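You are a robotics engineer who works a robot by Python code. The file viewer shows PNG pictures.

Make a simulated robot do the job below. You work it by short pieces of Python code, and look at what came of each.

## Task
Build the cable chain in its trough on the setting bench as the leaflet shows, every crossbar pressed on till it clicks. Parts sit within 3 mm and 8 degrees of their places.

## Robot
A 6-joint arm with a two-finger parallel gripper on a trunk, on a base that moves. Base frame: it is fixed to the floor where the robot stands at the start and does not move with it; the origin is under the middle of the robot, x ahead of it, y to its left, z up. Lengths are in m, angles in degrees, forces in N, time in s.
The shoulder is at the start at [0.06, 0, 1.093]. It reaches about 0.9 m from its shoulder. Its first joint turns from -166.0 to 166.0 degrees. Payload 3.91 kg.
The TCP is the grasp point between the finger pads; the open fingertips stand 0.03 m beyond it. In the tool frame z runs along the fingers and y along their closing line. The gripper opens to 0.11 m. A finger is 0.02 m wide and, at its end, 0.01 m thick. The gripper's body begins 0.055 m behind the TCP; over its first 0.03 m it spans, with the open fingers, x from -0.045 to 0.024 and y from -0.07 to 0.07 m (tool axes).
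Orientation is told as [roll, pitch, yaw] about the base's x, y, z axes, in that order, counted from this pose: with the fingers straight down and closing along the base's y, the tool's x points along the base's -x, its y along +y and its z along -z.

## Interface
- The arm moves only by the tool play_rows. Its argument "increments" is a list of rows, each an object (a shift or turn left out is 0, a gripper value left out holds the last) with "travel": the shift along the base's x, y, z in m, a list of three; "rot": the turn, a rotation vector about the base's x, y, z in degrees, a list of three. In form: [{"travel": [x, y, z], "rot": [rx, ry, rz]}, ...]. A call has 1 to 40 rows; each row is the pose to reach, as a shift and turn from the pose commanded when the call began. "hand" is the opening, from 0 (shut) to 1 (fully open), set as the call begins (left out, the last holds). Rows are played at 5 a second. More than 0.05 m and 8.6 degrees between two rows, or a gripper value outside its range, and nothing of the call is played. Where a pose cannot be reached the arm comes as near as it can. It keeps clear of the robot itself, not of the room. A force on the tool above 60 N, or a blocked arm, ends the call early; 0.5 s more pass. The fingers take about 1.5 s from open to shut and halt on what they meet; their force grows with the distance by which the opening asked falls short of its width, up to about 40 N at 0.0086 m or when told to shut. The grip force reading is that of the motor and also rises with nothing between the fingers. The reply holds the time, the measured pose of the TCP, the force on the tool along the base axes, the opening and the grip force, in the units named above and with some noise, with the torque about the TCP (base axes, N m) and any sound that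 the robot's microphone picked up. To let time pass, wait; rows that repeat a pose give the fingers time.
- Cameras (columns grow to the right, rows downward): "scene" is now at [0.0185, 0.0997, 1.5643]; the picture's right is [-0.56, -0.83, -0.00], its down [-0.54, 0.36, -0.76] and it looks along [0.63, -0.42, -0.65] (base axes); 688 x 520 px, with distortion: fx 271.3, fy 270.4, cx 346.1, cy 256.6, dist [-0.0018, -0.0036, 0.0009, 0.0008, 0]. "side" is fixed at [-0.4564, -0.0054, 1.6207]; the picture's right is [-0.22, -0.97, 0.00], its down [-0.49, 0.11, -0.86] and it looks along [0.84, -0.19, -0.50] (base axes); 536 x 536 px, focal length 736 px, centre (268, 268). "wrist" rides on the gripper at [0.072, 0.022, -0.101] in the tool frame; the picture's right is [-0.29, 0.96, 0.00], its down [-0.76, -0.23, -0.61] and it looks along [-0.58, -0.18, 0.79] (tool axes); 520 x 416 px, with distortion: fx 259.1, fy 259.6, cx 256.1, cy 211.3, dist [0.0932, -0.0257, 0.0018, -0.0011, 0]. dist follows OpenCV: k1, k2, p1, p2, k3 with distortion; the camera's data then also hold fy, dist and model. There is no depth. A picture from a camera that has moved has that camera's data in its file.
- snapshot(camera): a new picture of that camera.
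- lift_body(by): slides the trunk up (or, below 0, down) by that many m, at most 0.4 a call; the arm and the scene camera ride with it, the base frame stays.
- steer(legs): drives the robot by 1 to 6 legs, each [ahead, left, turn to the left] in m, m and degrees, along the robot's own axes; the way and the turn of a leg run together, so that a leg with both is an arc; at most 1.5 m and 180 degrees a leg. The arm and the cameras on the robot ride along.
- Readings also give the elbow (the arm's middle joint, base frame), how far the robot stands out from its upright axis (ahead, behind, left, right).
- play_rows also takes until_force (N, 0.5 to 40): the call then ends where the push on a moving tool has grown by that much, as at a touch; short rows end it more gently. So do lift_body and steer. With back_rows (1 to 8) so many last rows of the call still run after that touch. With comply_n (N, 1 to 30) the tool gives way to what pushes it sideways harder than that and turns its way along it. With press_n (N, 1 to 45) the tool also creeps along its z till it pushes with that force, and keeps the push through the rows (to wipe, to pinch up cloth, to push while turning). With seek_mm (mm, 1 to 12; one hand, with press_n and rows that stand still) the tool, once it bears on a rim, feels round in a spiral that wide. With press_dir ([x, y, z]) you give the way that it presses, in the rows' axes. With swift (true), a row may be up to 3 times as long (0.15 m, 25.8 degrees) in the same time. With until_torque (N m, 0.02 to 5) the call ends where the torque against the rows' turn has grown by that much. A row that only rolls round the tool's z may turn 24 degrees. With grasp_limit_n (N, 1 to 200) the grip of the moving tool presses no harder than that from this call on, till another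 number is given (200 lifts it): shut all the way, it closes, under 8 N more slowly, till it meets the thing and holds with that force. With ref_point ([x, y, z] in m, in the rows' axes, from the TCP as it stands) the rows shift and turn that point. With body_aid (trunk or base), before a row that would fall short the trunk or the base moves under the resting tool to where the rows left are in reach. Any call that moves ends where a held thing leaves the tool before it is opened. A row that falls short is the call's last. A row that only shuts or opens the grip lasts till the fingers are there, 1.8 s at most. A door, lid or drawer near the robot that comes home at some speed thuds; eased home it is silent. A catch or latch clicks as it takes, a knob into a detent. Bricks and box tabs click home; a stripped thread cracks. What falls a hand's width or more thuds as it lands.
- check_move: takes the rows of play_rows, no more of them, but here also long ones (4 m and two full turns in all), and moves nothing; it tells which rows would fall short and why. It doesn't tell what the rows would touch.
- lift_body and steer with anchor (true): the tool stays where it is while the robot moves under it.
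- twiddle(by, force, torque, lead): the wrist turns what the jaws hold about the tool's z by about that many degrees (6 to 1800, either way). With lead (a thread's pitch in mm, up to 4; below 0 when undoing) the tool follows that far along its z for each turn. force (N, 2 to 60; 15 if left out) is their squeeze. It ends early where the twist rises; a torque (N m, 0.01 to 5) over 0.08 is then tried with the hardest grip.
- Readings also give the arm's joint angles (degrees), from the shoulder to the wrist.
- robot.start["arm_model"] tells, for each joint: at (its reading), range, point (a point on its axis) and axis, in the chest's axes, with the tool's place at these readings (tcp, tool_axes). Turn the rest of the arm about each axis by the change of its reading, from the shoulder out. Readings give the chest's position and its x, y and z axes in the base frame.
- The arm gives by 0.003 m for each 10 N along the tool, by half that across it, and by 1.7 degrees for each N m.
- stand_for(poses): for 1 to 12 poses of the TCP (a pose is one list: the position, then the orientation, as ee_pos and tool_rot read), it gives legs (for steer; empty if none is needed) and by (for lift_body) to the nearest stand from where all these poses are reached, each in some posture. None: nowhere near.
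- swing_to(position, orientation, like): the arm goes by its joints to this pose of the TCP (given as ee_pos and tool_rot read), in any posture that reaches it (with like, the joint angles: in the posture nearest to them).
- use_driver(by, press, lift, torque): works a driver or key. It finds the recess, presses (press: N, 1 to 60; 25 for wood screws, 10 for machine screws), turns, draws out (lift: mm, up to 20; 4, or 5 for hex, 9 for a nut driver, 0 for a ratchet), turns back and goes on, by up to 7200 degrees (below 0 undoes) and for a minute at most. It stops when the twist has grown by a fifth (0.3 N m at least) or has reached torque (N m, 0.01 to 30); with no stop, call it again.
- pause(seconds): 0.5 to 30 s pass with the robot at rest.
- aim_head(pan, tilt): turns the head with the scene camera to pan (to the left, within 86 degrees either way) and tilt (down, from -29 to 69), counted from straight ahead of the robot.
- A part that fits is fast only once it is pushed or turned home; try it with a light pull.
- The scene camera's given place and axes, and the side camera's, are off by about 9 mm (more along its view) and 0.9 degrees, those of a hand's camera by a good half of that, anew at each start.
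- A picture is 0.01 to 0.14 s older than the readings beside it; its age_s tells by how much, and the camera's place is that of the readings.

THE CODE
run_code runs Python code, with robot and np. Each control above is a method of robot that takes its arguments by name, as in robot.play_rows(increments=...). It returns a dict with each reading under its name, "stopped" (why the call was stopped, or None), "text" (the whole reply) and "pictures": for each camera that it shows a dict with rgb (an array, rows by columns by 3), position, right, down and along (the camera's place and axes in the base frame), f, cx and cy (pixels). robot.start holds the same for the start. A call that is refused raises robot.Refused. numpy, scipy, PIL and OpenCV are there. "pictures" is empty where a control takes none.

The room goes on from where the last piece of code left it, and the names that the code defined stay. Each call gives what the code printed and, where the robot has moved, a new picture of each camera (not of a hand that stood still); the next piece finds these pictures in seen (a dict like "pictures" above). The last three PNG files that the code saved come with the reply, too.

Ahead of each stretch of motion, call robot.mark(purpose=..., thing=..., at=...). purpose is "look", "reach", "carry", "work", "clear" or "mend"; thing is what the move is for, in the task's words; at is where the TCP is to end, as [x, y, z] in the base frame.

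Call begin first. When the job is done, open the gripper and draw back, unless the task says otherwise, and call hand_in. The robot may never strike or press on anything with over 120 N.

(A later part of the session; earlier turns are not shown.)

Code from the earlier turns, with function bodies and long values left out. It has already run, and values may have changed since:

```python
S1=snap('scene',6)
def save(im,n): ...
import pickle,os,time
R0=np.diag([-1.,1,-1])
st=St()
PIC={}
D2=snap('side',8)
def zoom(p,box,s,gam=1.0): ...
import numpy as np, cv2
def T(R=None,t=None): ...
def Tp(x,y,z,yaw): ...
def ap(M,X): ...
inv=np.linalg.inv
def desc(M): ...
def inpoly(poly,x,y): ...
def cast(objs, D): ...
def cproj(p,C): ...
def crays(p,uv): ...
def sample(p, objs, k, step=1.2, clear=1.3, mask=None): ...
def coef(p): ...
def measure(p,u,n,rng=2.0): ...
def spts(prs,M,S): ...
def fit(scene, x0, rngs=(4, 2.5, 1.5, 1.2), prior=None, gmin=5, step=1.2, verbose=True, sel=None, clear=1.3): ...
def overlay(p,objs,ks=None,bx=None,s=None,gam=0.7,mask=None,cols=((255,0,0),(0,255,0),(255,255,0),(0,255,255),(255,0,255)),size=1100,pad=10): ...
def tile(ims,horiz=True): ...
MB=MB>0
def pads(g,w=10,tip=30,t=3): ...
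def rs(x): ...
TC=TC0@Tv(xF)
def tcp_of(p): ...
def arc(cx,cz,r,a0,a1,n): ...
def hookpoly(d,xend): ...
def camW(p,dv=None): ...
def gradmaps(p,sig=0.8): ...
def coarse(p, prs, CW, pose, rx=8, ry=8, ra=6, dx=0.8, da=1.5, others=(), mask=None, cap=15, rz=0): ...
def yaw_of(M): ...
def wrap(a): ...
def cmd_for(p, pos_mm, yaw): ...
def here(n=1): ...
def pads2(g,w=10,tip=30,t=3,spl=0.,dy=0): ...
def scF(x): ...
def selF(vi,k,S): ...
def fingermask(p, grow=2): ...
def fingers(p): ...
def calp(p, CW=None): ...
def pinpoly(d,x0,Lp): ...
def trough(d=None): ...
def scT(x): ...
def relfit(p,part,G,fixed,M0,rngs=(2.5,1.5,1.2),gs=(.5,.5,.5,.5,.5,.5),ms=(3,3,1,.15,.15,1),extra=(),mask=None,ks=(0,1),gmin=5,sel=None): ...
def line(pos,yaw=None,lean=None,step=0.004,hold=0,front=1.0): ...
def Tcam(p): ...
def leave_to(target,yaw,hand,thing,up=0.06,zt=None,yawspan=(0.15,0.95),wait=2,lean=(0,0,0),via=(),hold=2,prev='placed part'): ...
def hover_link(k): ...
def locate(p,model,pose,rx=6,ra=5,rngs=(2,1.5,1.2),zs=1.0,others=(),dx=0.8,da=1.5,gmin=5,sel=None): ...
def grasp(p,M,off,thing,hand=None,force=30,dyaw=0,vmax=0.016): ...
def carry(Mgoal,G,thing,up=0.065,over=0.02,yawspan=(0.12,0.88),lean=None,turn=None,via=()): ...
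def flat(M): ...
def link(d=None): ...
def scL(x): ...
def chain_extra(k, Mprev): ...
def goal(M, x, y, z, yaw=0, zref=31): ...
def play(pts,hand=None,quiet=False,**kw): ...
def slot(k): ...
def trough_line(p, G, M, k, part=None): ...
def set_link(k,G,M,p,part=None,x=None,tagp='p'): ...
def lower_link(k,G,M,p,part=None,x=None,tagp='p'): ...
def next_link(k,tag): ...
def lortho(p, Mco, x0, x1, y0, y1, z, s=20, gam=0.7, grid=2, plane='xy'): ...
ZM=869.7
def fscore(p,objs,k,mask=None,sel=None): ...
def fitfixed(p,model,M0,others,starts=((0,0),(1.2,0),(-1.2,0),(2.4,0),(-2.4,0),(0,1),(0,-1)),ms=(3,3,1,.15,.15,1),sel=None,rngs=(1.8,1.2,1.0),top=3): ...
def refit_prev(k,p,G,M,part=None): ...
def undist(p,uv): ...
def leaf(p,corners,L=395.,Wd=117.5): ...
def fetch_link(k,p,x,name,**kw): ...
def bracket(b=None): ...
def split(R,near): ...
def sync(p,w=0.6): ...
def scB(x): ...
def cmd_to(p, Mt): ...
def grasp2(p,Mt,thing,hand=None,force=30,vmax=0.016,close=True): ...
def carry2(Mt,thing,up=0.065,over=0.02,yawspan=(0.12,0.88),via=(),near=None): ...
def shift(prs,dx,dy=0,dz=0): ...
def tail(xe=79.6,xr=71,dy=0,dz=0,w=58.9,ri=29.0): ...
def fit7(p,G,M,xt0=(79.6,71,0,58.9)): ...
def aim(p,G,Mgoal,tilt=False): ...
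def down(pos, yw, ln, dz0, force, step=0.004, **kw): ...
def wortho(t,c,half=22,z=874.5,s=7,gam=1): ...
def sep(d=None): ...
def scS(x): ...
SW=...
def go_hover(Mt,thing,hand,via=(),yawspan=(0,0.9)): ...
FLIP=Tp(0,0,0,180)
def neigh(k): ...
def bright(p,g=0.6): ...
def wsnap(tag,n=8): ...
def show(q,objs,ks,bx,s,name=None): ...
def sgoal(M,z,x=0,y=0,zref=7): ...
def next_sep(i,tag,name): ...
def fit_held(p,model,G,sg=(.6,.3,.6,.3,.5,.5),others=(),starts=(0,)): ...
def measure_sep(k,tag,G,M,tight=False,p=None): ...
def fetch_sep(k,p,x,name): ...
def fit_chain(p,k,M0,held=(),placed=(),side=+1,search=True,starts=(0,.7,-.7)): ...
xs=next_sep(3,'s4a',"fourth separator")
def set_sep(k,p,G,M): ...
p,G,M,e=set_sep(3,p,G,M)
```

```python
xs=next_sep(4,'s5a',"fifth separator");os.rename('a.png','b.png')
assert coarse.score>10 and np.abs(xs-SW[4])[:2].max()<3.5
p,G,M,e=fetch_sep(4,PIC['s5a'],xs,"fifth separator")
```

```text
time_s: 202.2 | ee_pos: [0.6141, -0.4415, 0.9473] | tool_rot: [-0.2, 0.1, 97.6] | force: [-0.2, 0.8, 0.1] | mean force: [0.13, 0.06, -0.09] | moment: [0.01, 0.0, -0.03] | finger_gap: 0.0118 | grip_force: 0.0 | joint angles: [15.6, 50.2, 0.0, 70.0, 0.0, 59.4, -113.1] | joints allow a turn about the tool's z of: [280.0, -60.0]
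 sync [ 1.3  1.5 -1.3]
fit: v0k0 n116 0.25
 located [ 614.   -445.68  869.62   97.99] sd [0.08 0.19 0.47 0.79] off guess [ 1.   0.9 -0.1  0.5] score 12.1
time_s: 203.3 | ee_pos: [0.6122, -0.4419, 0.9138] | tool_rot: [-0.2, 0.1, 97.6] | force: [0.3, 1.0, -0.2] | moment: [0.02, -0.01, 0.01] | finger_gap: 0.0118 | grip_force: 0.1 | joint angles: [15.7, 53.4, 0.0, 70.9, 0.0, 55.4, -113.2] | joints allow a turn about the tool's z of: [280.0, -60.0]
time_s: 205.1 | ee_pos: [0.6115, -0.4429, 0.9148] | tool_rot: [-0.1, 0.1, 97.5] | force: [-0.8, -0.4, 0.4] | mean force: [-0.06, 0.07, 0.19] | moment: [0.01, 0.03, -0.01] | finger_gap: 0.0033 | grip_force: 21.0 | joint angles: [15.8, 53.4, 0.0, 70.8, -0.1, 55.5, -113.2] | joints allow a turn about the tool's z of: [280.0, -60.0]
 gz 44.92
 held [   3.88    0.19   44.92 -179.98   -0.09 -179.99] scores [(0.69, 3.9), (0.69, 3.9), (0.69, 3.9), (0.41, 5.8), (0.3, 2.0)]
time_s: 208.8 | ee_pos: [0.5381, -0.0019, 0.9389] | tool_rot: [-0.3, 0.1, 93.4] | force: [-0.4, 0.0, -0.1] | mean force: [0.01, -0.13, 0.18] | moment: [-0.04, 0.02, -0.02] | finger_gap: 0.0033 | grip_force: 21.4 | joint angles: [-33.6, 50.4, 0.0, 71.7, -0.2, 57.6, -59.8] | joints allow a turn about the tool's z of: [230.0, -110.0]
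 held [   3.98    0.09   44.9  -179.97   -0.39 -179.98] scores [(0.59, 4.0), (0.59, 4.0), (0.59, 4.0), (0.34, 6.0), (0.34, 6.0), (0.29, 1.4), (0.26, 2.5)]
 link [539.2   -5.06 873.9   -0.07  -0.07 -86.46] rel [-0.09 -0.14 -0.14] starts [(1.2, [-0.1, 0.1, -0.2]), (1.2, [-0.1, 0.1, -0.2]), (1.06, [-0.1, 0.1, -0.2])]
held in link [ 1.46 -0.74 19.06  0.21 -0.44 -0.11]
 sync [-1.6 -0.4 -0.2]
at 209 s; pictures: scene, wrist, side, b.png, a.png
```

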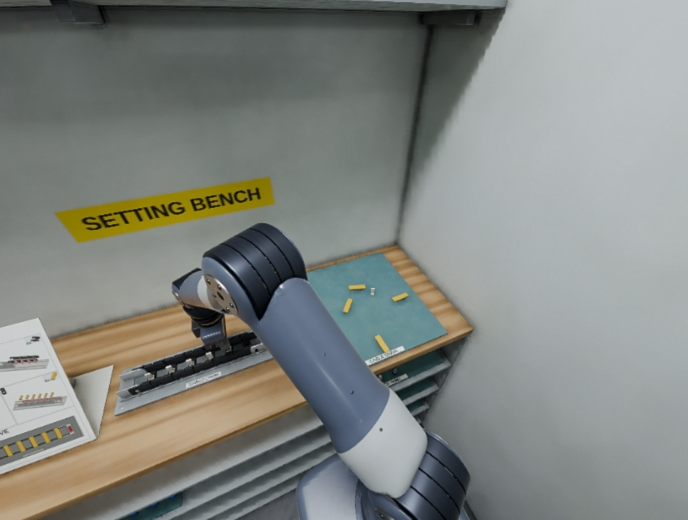

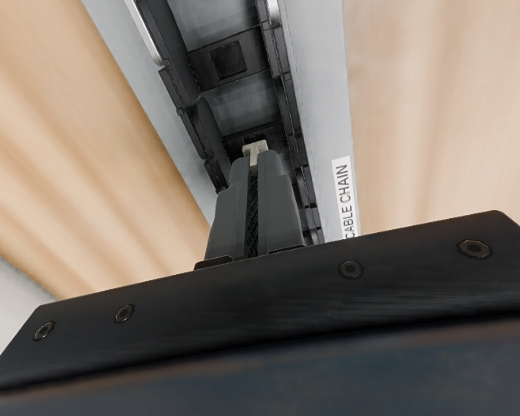

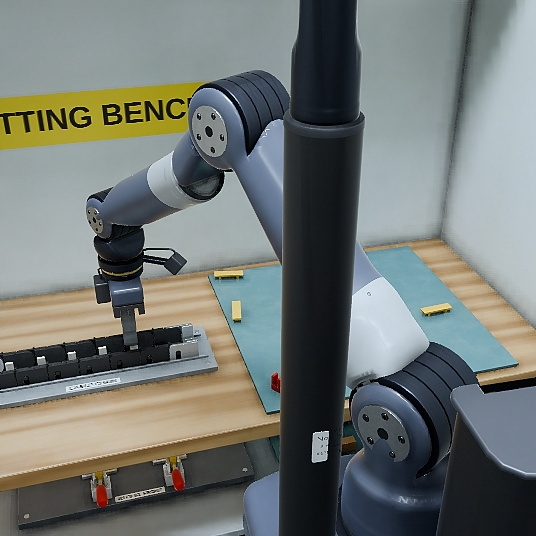

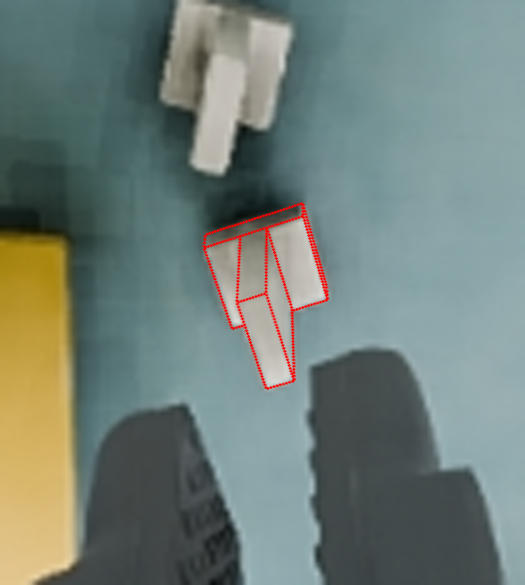

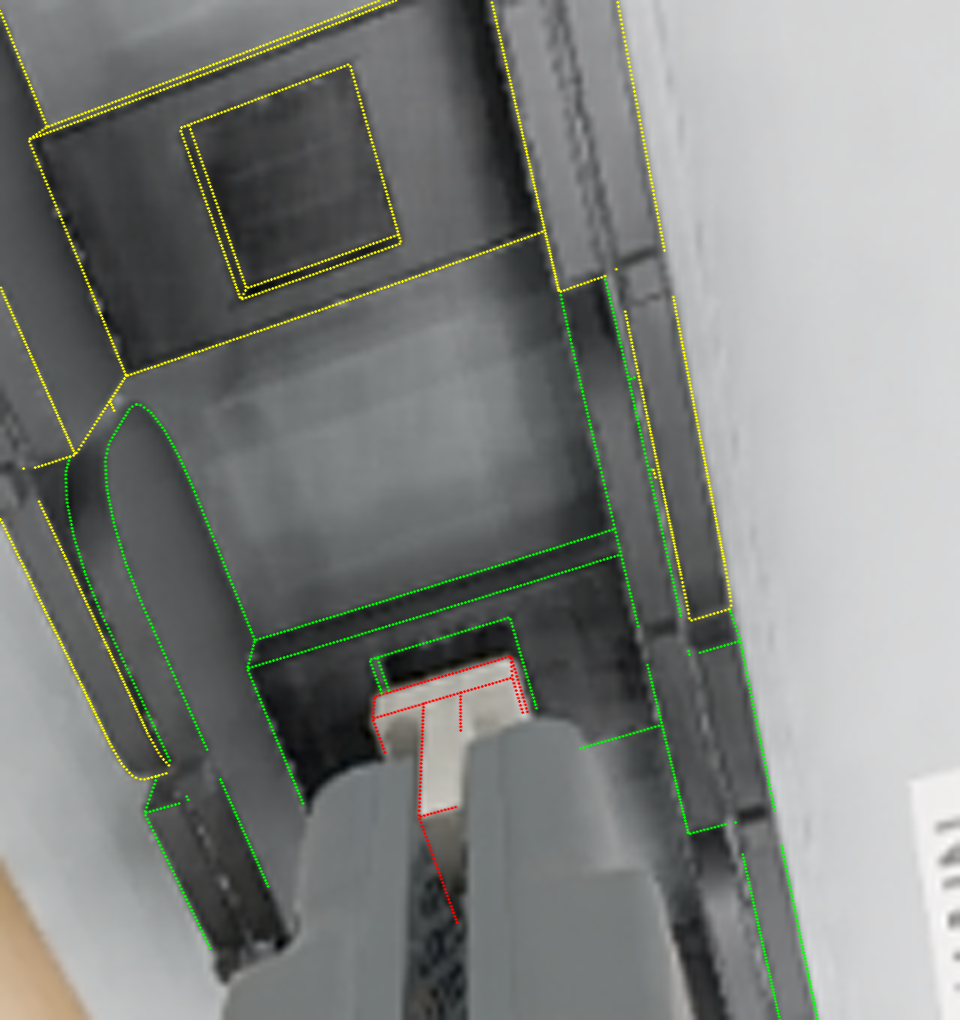

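```python
p,G,M,e=set_sep(4,p,G,M)
```

```text
shift mm [ 0.64  1.5  -8.56] turn [0.43 0.24 0.11]
 held [   4.      0.08   44.89 -179.95   -0.52 -179.99] scores [(0.61, 4.0)]
 link [539.9   -4.79 873.35  -0.08  -0.11 -86.44] rel [-0.1  -0.15 -0.21] starts [(1.25, [0.1, -0.1, 0.4]), (1.24, [0.1, -0.1, 0.5]), (1.12, [0.2, -0.1, 0.5])]
held in link [ 0.25 -0.01 11.09  0.16 -0.6  -0.13]
shift mm [ -0.01   0.17 -13.59] turn [0.59 0.2  0.13]
time_s: 212.2 | ee_pos: [0.5389, -0.0002, 0.9207] | tool_rot: [-0.2, 0.1, 93.4] | force: [0.9, -0.5, 0.3] | moment: [0.0, 0.02, -0.01] | finger_gap: 0.0033 | grip_force: 21.5 | joint angles: [-33.7, 52.4, 0.0, 71.5, -0.2, 55.9, -59.7] | joints allow a turn about the tool's z of: [230.0, -110.0] | stopped in row 8: the force on the tool changed by as much as was asked; the commanded pose now lies on the row's line, as far along as the tool got
ENDED: stopped in row 8: the force on the tool  | short of aim by [-0.1  0.4  3.7]
 went down 9.9
 link [538.65  -4.85 872.15  -0.07  -0.09 -86.46] rel [-0.15  0.03 -0.05] starts [(1.25, [0.1, -0.1, -0.2]), (1.25, [0.0, -0.1, -0.2]), (1.13, [0.1, -0.1, -0.2])]
SEATED at [-0.49  0.57  2.5   0.15 -0.58 -0.08]
at 212 s; pictures: scene, wrist, side, a.png
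```

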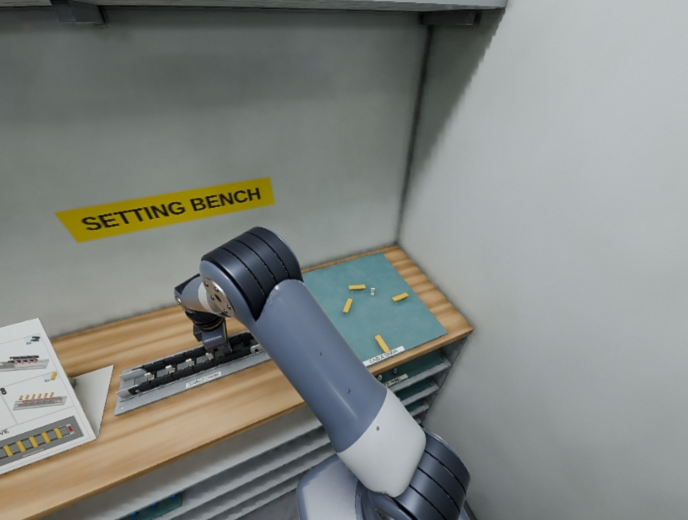

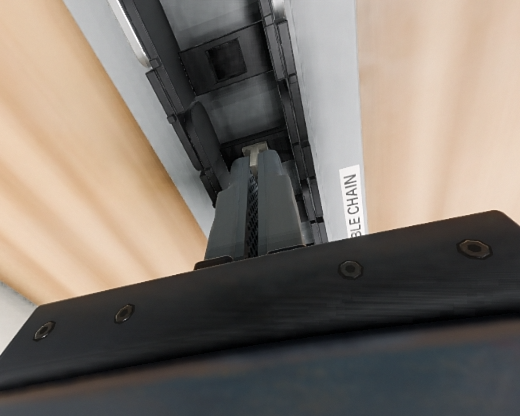

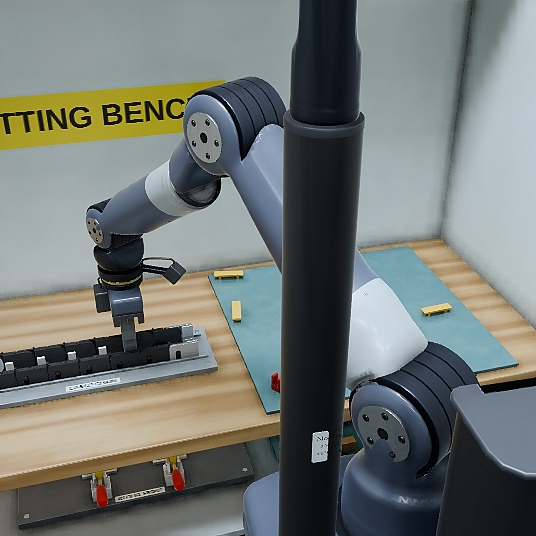

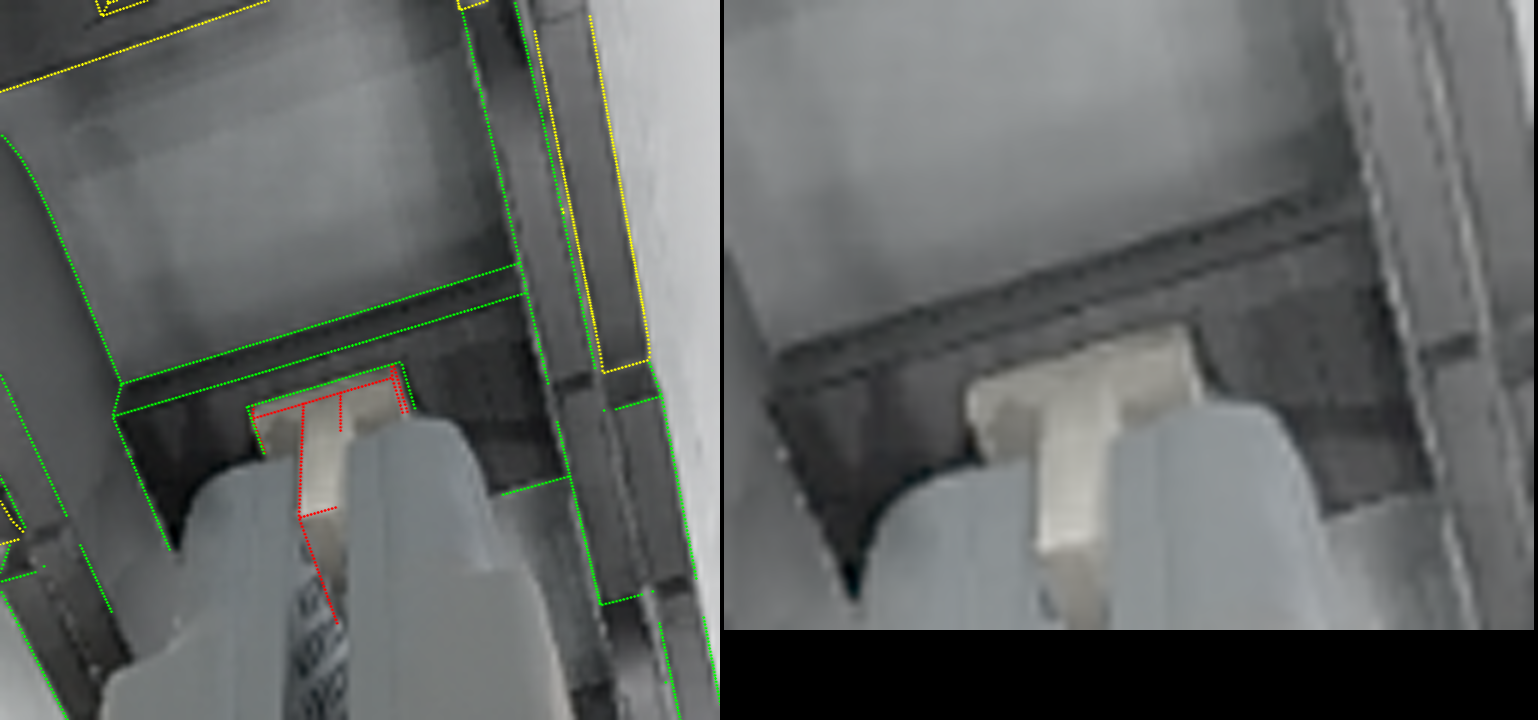

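```python
xs=next_sep(5,'s6a',"sixth separator");os.rename('a.png','b.png')
assert coarse.score>10 and np.abs(xs-SW[5])[:2].max()<3.5
p,G,M,e=fetch_sep(5,PIC['s6a'],xs,"sixth separator")
```

```text
time_s: 217.3 | ee_pos: [0.6141, -0.4697, 0.9478] | tool_rot: [-0.1, 0.2, 67.4] | force: [-0.6, -0.5, 0.1] | mean force: [-0.22, -0.17, -0.24] | moment: [0.0, 0.0, 0.03] | finger_gap: 0.0119 | grip_force: 0.0 | joint angles: [18.3, 51.5, 0.0, 67.2, -0.1, 61.3, -85.7] | joints allow a turn about the tool's z of: [250.0, -80.0]
 sync [-0.1 -0.1 -0.1]
fit: v0k0 n120 0.25
 located [ 613.92 -472.53  869.66   66.75] sd [0.15 0.15 0.48 0.74] off guess [ 0.9  0.8 -0.  -0.4] score 11.5
time_s: 218.4 | ee_pos: [0.6157, -0.4691, 0.9138] | tool_rot: [0.0, 0.2, 66.9] | force: [1.2, 0.4, -0.5] | moment: [0.03, 0.0, -0.03] | finger_gap: 0.0119 | grip_force: 0.0 | joint angles: [18.2, 54.9, 0.0, 67.5, -0.2, 57.6, -85.1] | joints allow a turn about the tool's z of: [250.0, -80.0]
time_s: 219.4 | ee_pos: [0.6167, -0.47, 0.9144] | tool_rot: [-0.3, 0.3, 66.9] | force: [0.7, 0.7, 1.7] | mean force: [-0.3, 0.12, 0.55] | moment: [0.01, 0.02, 0.03] | finger_gap: 0.0029 | grip_force: 20.7 | joint angles: [18.2, 54.7, 0.0, 68.0, -0.2, 57.0, -85.0] | joints allow a turn about the tool's z of: [250.0, -80.0]
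 gz 45.33
 held [  4.76   0.28  45.32 179.89  -0.05 179.98] scores [(0.65, 4.8), (0.65, 4.8), (0.65, 4.7), (0.5, 3.0), (0.5, 3.0)]
time_s: 223.9 | ee_pos: [0.543, -0.0488, 0.9394] | tool_rot: [0.1, 0.1, 93.4] | force: [-0.7, -0.3, -0.1] | mean force: [-0.21, 0.06, -0.13] | moment: [0.01, -0.02, -0.01] | finger_gap: 0.0029 | grip_force: 20.5 | joint angles: [-29.0, 47.8, 0.0, 76.4, 0.0, 55.7, -64.5] | joints allow a turn about the tool's z of: [230.0, -100.0]
 held [  4.84   0.24  45.31 179.87  -0.22 179.95] scores [(0.55, 4.8), (0.55, 4.8), (0.55, 4.8), (0.43, 6.7), (0.42, 6.7), (0.31, 3.1), (0.25, 2.4)]
 link [543.43 -52.07 872.81  -0.13  -0.   -86.32] rel [-0.06 -0.27 -0.39] starts [(1.23, [0.2, -0.2, 0.8]), (1.23, [0.2, -0.2, 0.8]), (1.03, [0.1, -0.2, 0.8])]
held in link [ 1.36 -0.24 20.84  0.05 -0.32 -0.25]
 sync [0.8 0.6 0.6]
at 224 s; pictures: scene, wrist, side, b.png, a.png
```

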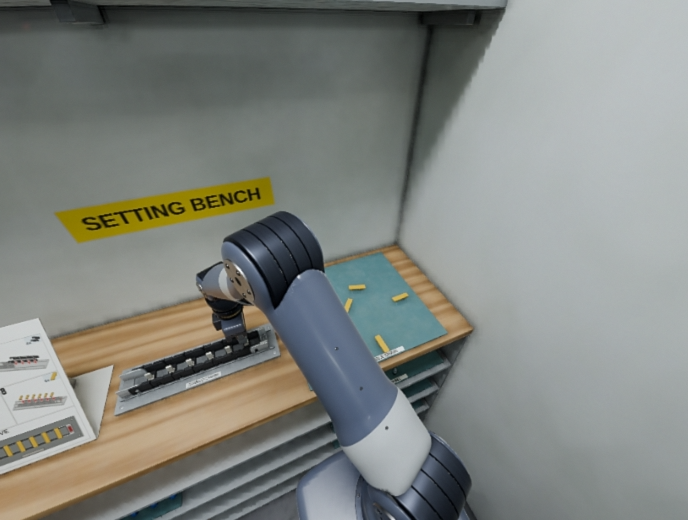

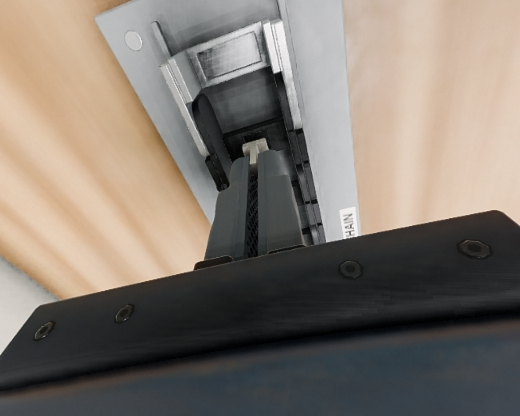

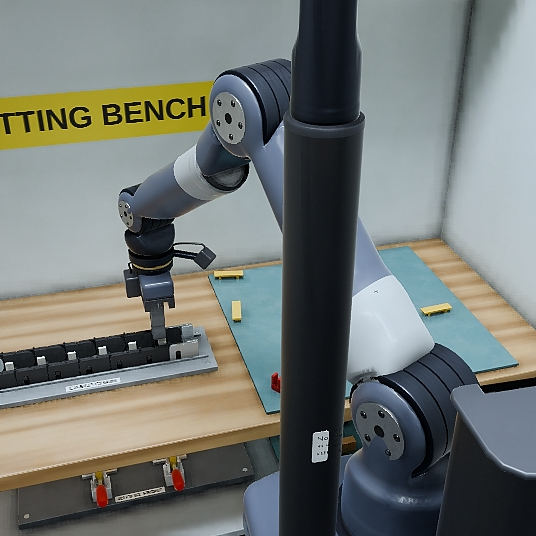

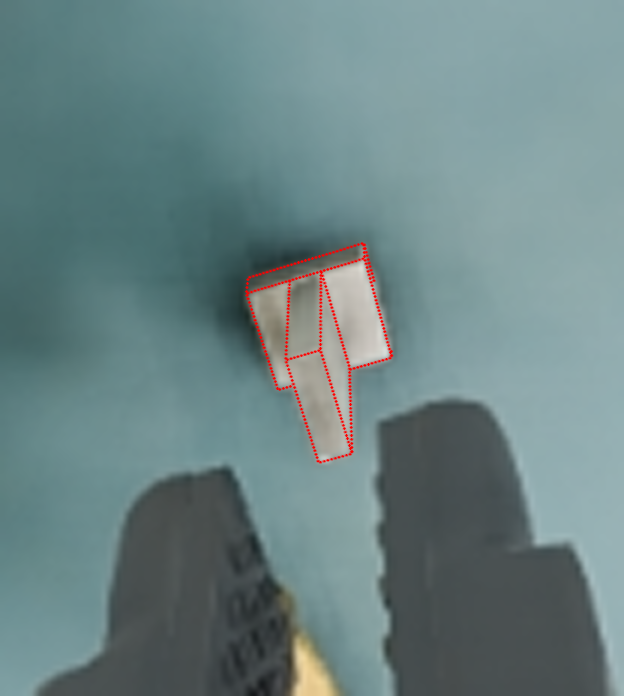

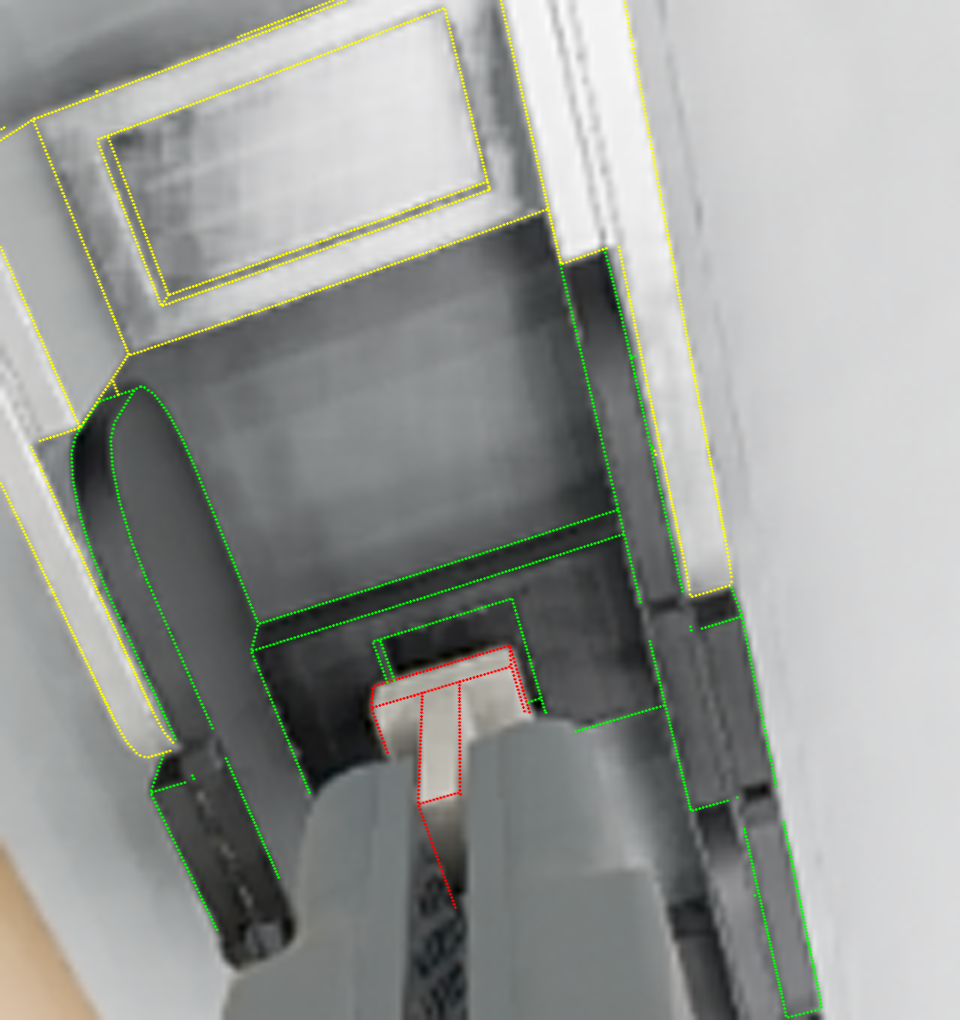

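```python
p,G,M,e=set_sep(5,p,G,M)
ims=[]
for t in PIC:
    u=cproj(PIC[t],ap(camW(PIC[t]),[[413,-219,880]]))[0];z=ap(camW(PIC[t]),[[413,-219,880]])[0,2]
    if z>30 and 5<u[0]<515 and 5<u[1]<280 and MB[int(u[1]),int(u[0])]: print(t,u.round(),round(z))
save(tile([zoom(PIC['c0'],(95,0,160,65),8),zoom(PIC['c1'],(35,0,115,80),7),zoom(PIC['c2'],(0,0,80,100),6)]),'b.png')
save(tile([zoom(D2,(262,365,300,403),14),zoom(S1,(585,405,625,445),13),zoom(PIC['t0'],(275,220,315,260),13)]),'c.png')
```

```text
shift mm [  0.13   1.37 -10.34] turn [0.31 0.07 0.25]
 held [  4.8    0.16  45.29 179.94  -0.35 179.99] scores [(0.57, 4.8)]
 link [542.39 -52.35 872.62  -0.08   0.01 -86.44] rel [-0.07 -0.14 -0.14] starts [(1.2, [0.3, 0.1, -0.2]), (1.2, [0.3, 0.1, -0.2]), (1.0, [0.2, 0.2, -0.2])]
held in link [ 0.79  0.22 10.18 -0.02 -0.38 -0.14]
shift mm [ -0.2    0.55 -12.68] turn [0.38 0.   0.14]
time_s: 226.8 | ee_pos: [0.5435, -0.0484, 0.9224] | tool_rot: [0.0, 0.1, 93.8] | force: [0.1, -0.3, -0.6] | moment: [0.0, 0.02, -0.01] | finger_gap: 0.0029 | grip_force: 20.2 | joint angles: [-29.1, 49.8, 0.0, 76.3, -0.1, 54.0, -64.8] | joints allow a turn about the tool's z of: [230.0, -100.0] | stopped in row 7: the force on the tool changed by as much as was asked; the commanded pose now lies on the row's line, as far along as the tool got
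ENDED: stopped in row 7: the force on the tool  | short of aim by [ 0.6 -0.6  6.9]
 went down 5.8
 link [543.34 -53.07 872.63  -0.02   0.05 -86.42] rel [ 0.13 -0.58 -0.3 ] starts [(1.19, [-0.0, 0.6, 0.0]), (1.19, [-0.0, 0.5, 0.1]), (0.99, [-0.1, 0.6, 0.0])]
SEATED at [ 0.06  0.44  3.78 -0.04 -0.47  0.28]
start [403. 205.] 435
t0 [296. 240.] 371
c0 [124.  14.] 218
c1 [69. 14.] 149
c2 [ 7. 24.] 108
c3 [ 8. 26.] 109
at 227 s; pictures: scene, wrist, side, a.png, b.png, c.png
```

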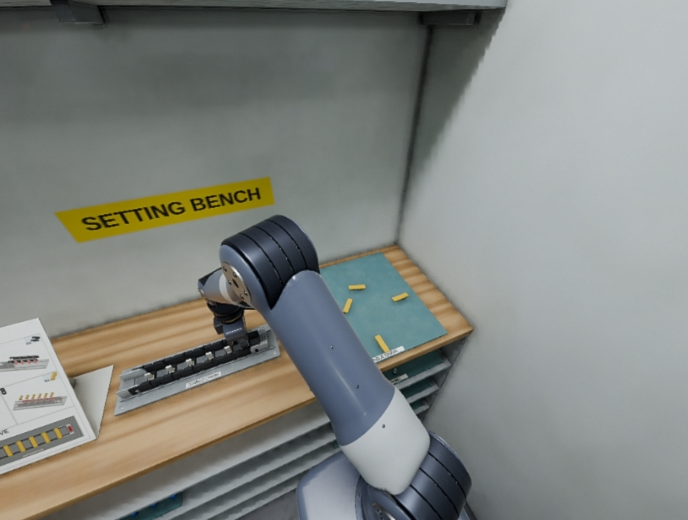

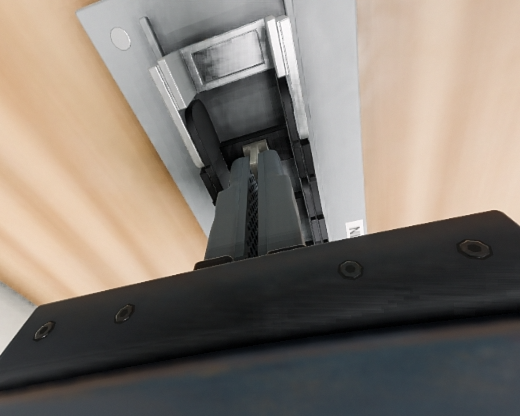

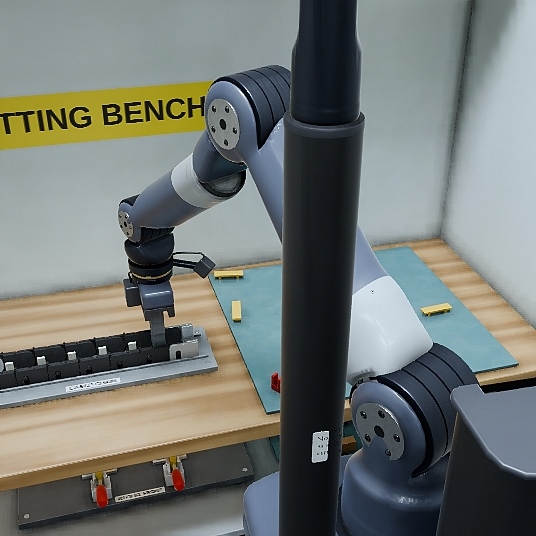

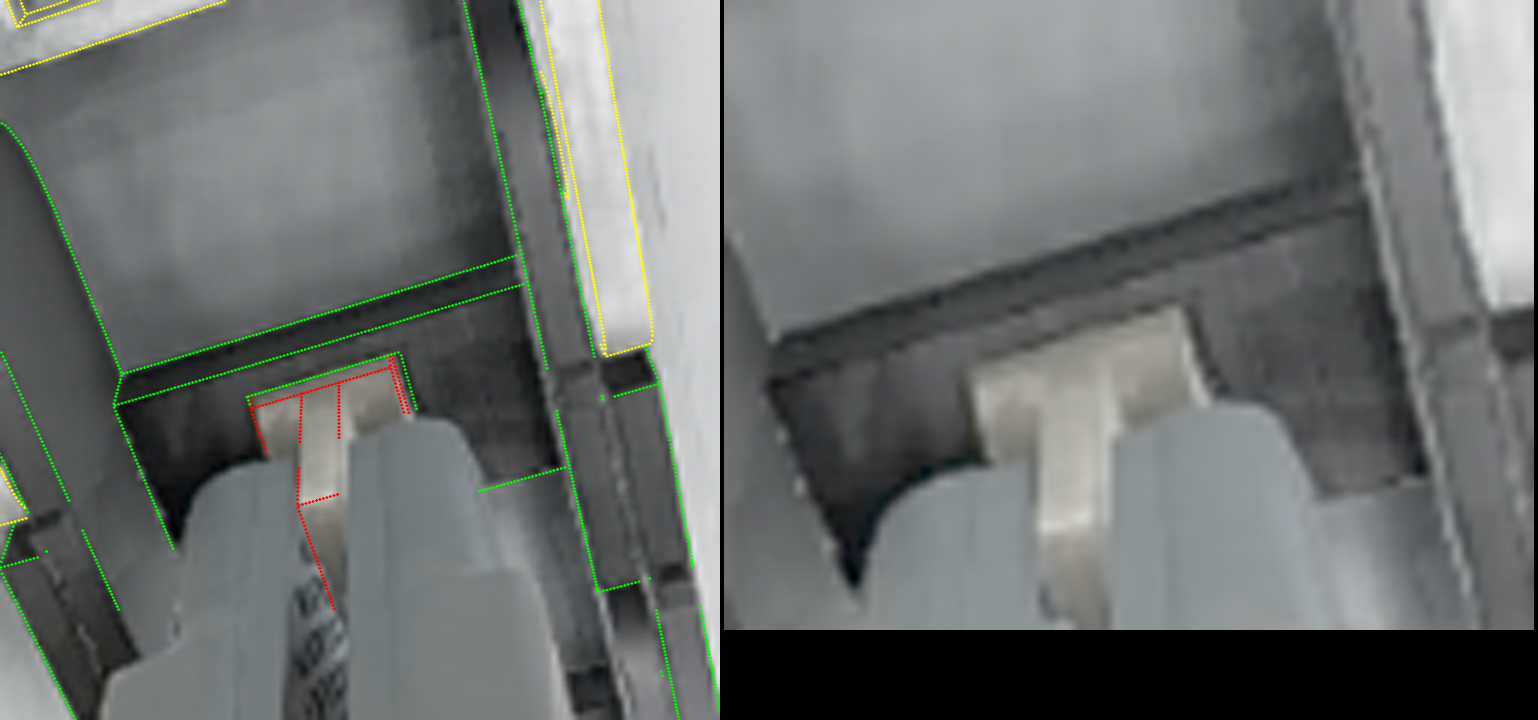

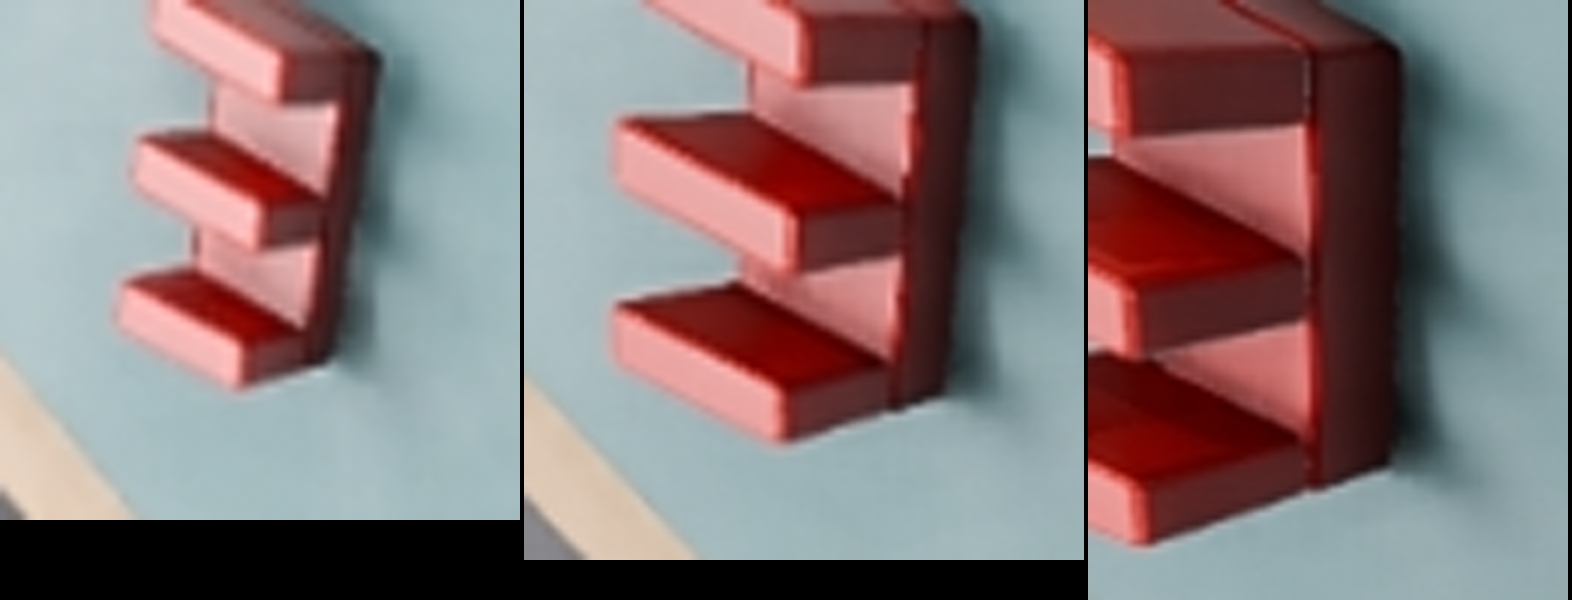

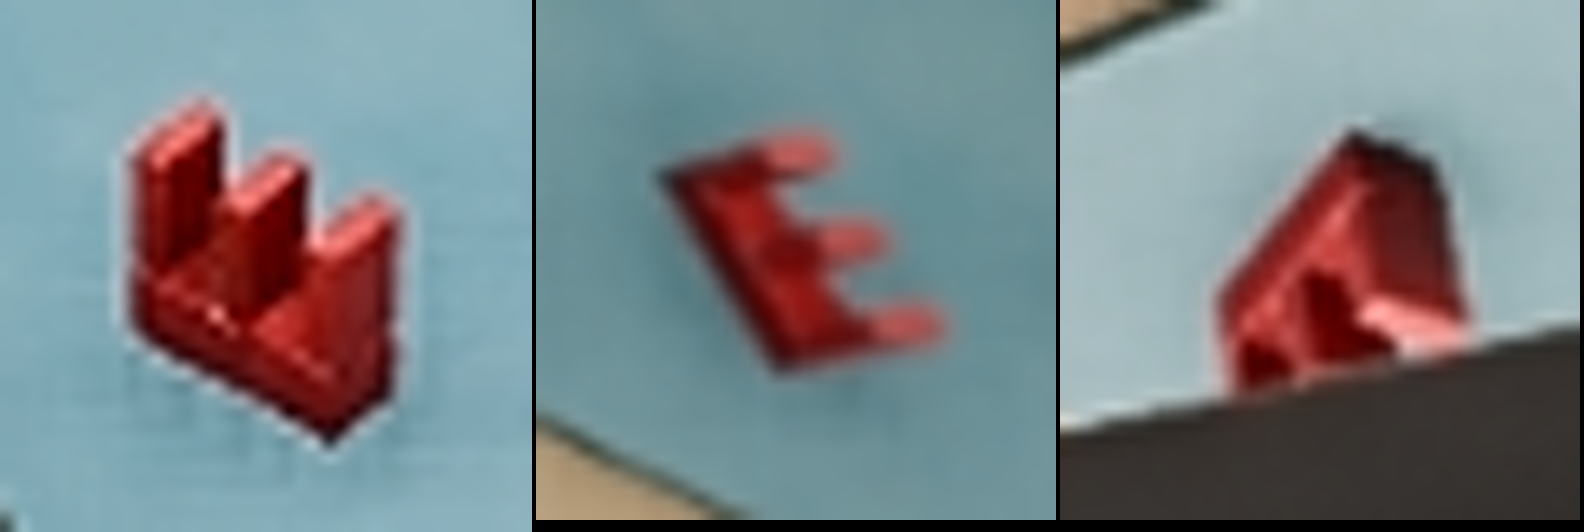

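```python
MBK2=M@Tp(47.6,-.2,0,0)
CD=dict(x=5.8,y=14.7,bh=7,tw=4,H=23)
def comb(d=None):
    d=CD if d is None else d;y=d['y'];w=d['tw'];b=d['bh'];H=d['H']
    return [(np.array([[-y,0],[y,0],[y,H],[y-w,H],[y-w,b],[w/2,b],[w/2,H],[-w/2,H],[-w/2,b],[-y+w,b],[-y+w,H],[-y,H]],float),'x',-d['x'],d['x'],True)]
obs=[(t,coarse(PIC[t],comb(),camW(PIC[t]),(413,-223,ZM,-55),rx=8,ry=8,ra=10,dx=.8,da=2,mask=MB)) for t in('c0','c1','c2','t0')];print(obs)
ck=list(CD)
def scC(x):
    m=comb(dict(zip(ck,x[:5])));return [(PIC[t],[(m,camW(PIC[t])@Tp(*x[5+4*i:9+4*i]))],[0],MB) for i,(t,q) in enumerate(obs)]
x0=np.r_[[CD[k] for k in ck],np.concatenate([q for t,q in obs])]
x,sd=fit(scC,x0,rngs=(4,3,2,1.5,1.2),step=1.0,prior=lambda x:np.r_[(x[:5]-x0[:5])/2,(x[7::4]-ZM)/.8]*.6)
print({k:(round(v,2),round(s,2)) for k,v,s in zip(ck,x[:5].tolist(),sd[:5].tolist())},x[5:].reshape(-1,4).round(1));xC=x
save(tile([overlay(*s[:2],ks=[0],size=500,gam=1,pad=5) for s in scC(x)]),'a.png')
```

```text
[('c0', array([ 410.6, -224.6,  869.7,  -53. ])), ('c1', array([ 410.6, -223.8,  869.7,  -53. ])), ('c2', array([ 410.6, -223.8,  869.7,  -53. ])), ('t0', array([ 410.6, -224.6,  869.7,  -53. ]))]
fit: v0k0 n280 0.32 v1k0 n412 0.29 v2k0 n424 0.44 v3k0 n66 0.34
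{'x': (5.59, 0.04), 'y': (14.41, 0.05), 'bh': (9.99, 0.1), 'tw': (4.12, 0.04), 'H': (26.61, 0.12)} [[ 411.3 -224.5  869.8  -52.9]
 [ 412.5 -224.4  869.7  -52.8]
 [ 412.7 -224.4  869.7  -52.3]
 [ 410.7 -222.6  869.7  -52.7]]
at 227 s; pictures: a.png
```

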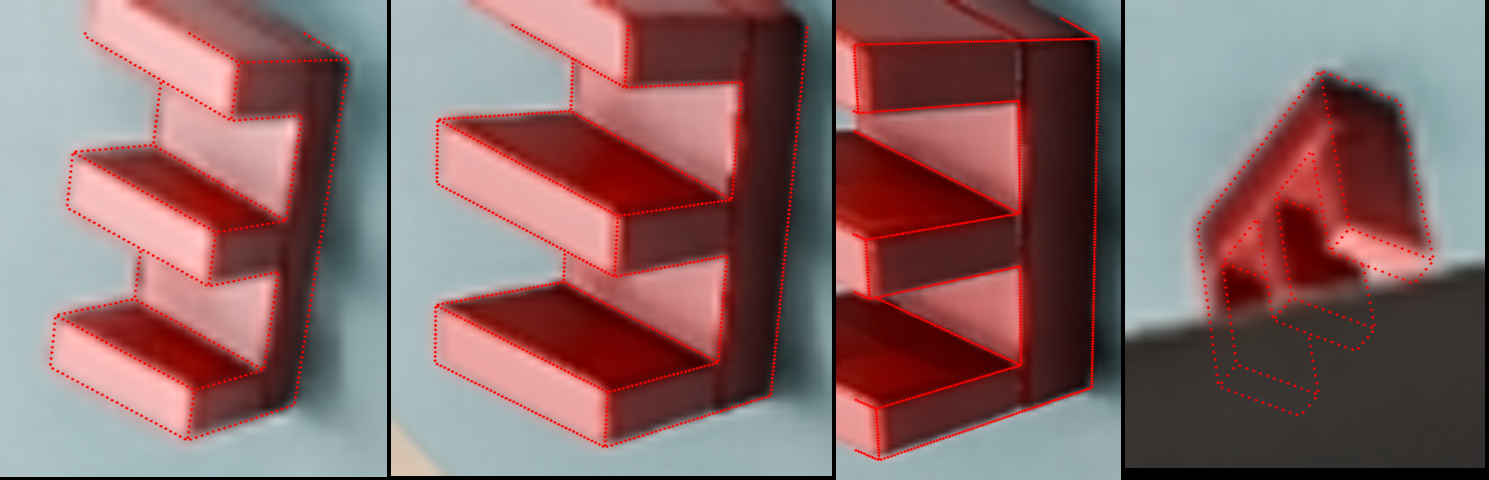

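```python
CD.update(zip(ck,xC[:5]));CD.update(x=5.7,y=14.5)
CW_=np.array([411.8,-224.4,ZM,-52.7])
TGC=Tp(0,3.5,42,90)@T(R0)
Mt=Tp(*CW_)@Tp(0,0,36,0)@TGC
r=leave_to(Mt[:3,3]/1000,st.yaw+wrap(yaw_of(Mt)-st.yaw),0.11,"strain relief comb",up=0.05)
p=wsnap('m1');sync(p);xc=locate(p,comb(),CW_,rx=4,ra=4,dx=.6,da=2,zs=.5)
save(overlay(*locate.sc[:2],ks=[0],mask=MB,pad=25,gam=1,size=900),'a.png')
```

```text
time_s: 230.2 | ee_pos: [0.4142, -0.2239, 0.9472] | tool_rot: [-0.2, 0.3, 37.2] | force: [0.1, -0.7, 0.3] | mean force: [0.19, 0.39, 0.19] | moment: [0.0, 0.01, 0.0] | finger_gap: 0.012 | grip_force: 0.1 | joint angles: [-13.0, 26.8, 0.0, 113.8, -0.4, 39.5, -23.9] | joints allow a turn about the tool's z of: [190.0, -150.0]
 sync [-0.5 -1.8 -0.8]
fit: v0k0 n163 0.29
 located [ 409.73 -224.36  869.67  -52.4 ] sd [0.16 0.08 0.42 0.34] off guess [-2.1  0.  -0.   0.3] score 12.3
at 230 s; pictures: scene, wrist, side, a.png
```

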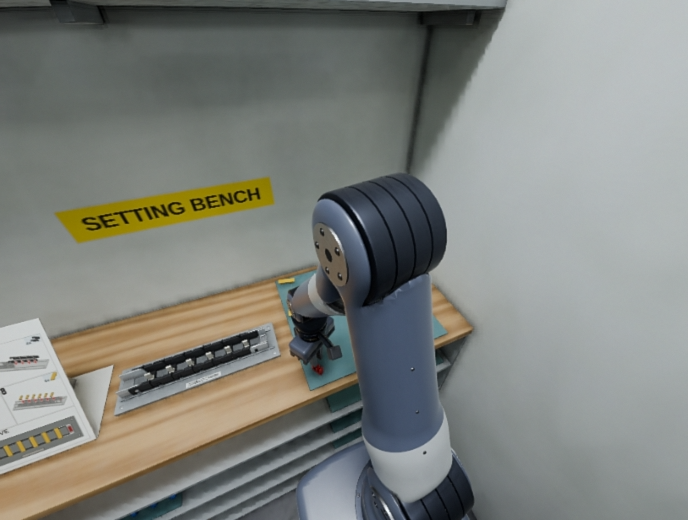

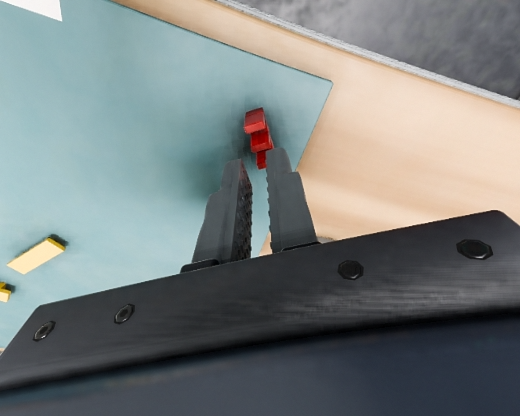

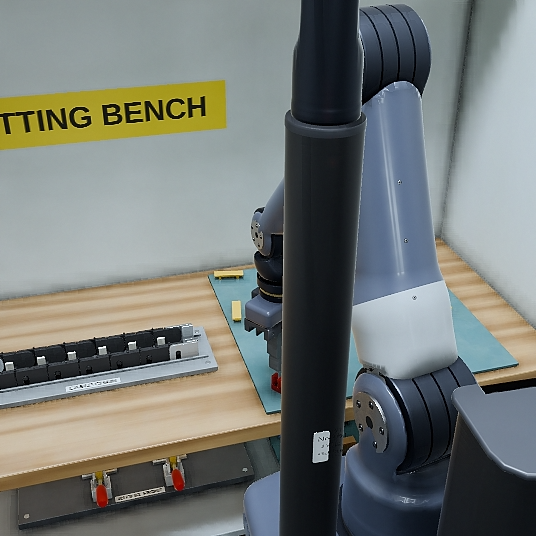

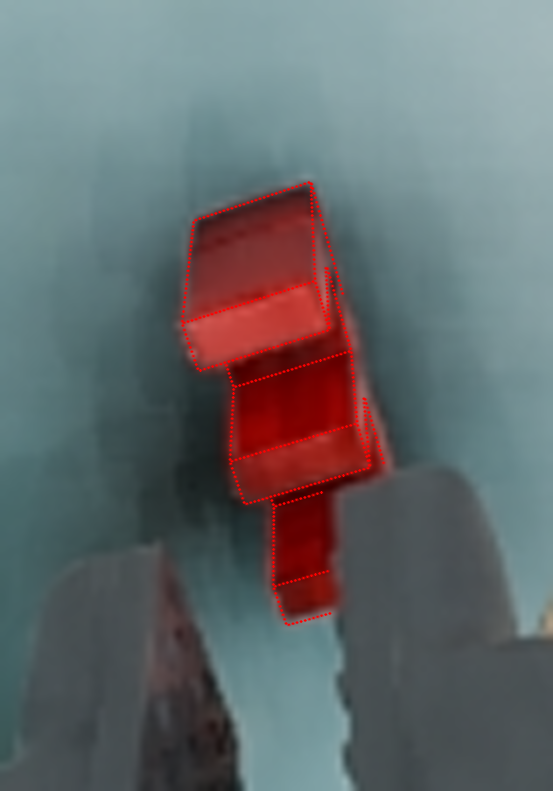

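```python
r=grasp2(PIC['m1'],Tp(*xc)@TGC,"strain relief comb",hand=0.2,force=20,vmax=0.009)
assert 0.009<r['finger_gap']<0.013
pg=wsnap('m2');gz=0.5*(42+tcp_of(pg)[2,3]-xc[2])+0.6
GC=inv(TGC);GC[2,3]=gz;GC[1,3]=0.2;print(desc(GC))
GC=fit_held(pg,comb(),GC,sg=(.3,1.0,.15,.3,.3,.3),starts=[(0,-1.5),(0,0),(0,1.5)])
a=overlay(pg,[(comb(),inv(TC)@GC),fingers(pg)],ks=[0],mask=MB,bx=(220,110,300,200),s=8,gam=1)
BK=Tp(545.8,-100.1,872.8,-86.5)
r=carry2(BK@Tp(0,0,34,0)@inv(GC),"strain relief comb",up=0.05,over=0.015)
p=wsnap('m3');sync(p);C=camW(p)
def env_b(M): return [(bracket(),C@M),(link(),C@M@Tp(-47.6,0,0,0)),(tail(),C@M@Tp(-47.2,0,0,0)),(sep(),C@M@Tp(-47.6,0,2.9,0)),(comb(),inv(TC)@GC),fingers(p)]
save(tile([a,overlay(p,env_b(BK),ks=[4,0,1],mask=MB,bx=(190,50,390,200),s=5,gam=.9)]),'a.png')
```

```text
time_s: 231.7 | ee_pos: [0.4126, -0.2218, 0.9116] | tool_rot: [-0.2, 0.5, 37.8] | force: [0.1, 0.9, -0.4] | moment: [0.03, -0.01, -0.02] | finger_gap: 0.0221 | grip_force: 0.0 | joint angles: [-13.5, 32.4, 0.0, 114.7, -0.6, 33.2, -23.7] | joints allow a turn about the tool's z of: [190.0, -150.0]
time_s: 232.9 | ee_pos: [0.4123, -0.2221, 0.9118] | tool_rot: [-0.1, 0.4, 37.9] | force: [0.8, 0.5, 1.1] | mean force: [0.19, 0.02, -0.03] | moment: [0.01, 0.02, -0.01] | finger_gap: 0.0115 | grip_force: 17.5 | joint angles: [-13.4, 32.4, 0.0, 114.8, -0.3, 33.1, -24.2] | joints allow a turn about the tool's z of: [190.0, -150.0]
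[  3.5    0.2   42.46 180.     0.   -90.  ]
 held [   4.09    0.59   42.45 -179.85   -0.2   -89.77] scores [(0.49, 4.1), (0.42, 4.7), (0.2, 1.9)]
time_s: 234.9 | ee_pos: [0.5492, -0.0998, 0.9494] | tool_rot: [-0.3, 0.2, 3.5] | force: [0.4, -1.2, -0.1] | mean force: [0.14, 0.17, -0.65] | moment: [-0.02, 0.01, -0.01] | finger_gap: 0.0114 | grip_force: 17.0 | joint angles: [-23.4, 45.1, 0.0, 79.7, -0.2, 55.5, 20.0] | joints allow a turn about the tool's z of: [150.0, -190.0]
 sync [-0.7  0.5 -0.4]
at 235 s; pictures: scene, wrist, side, a.png
```

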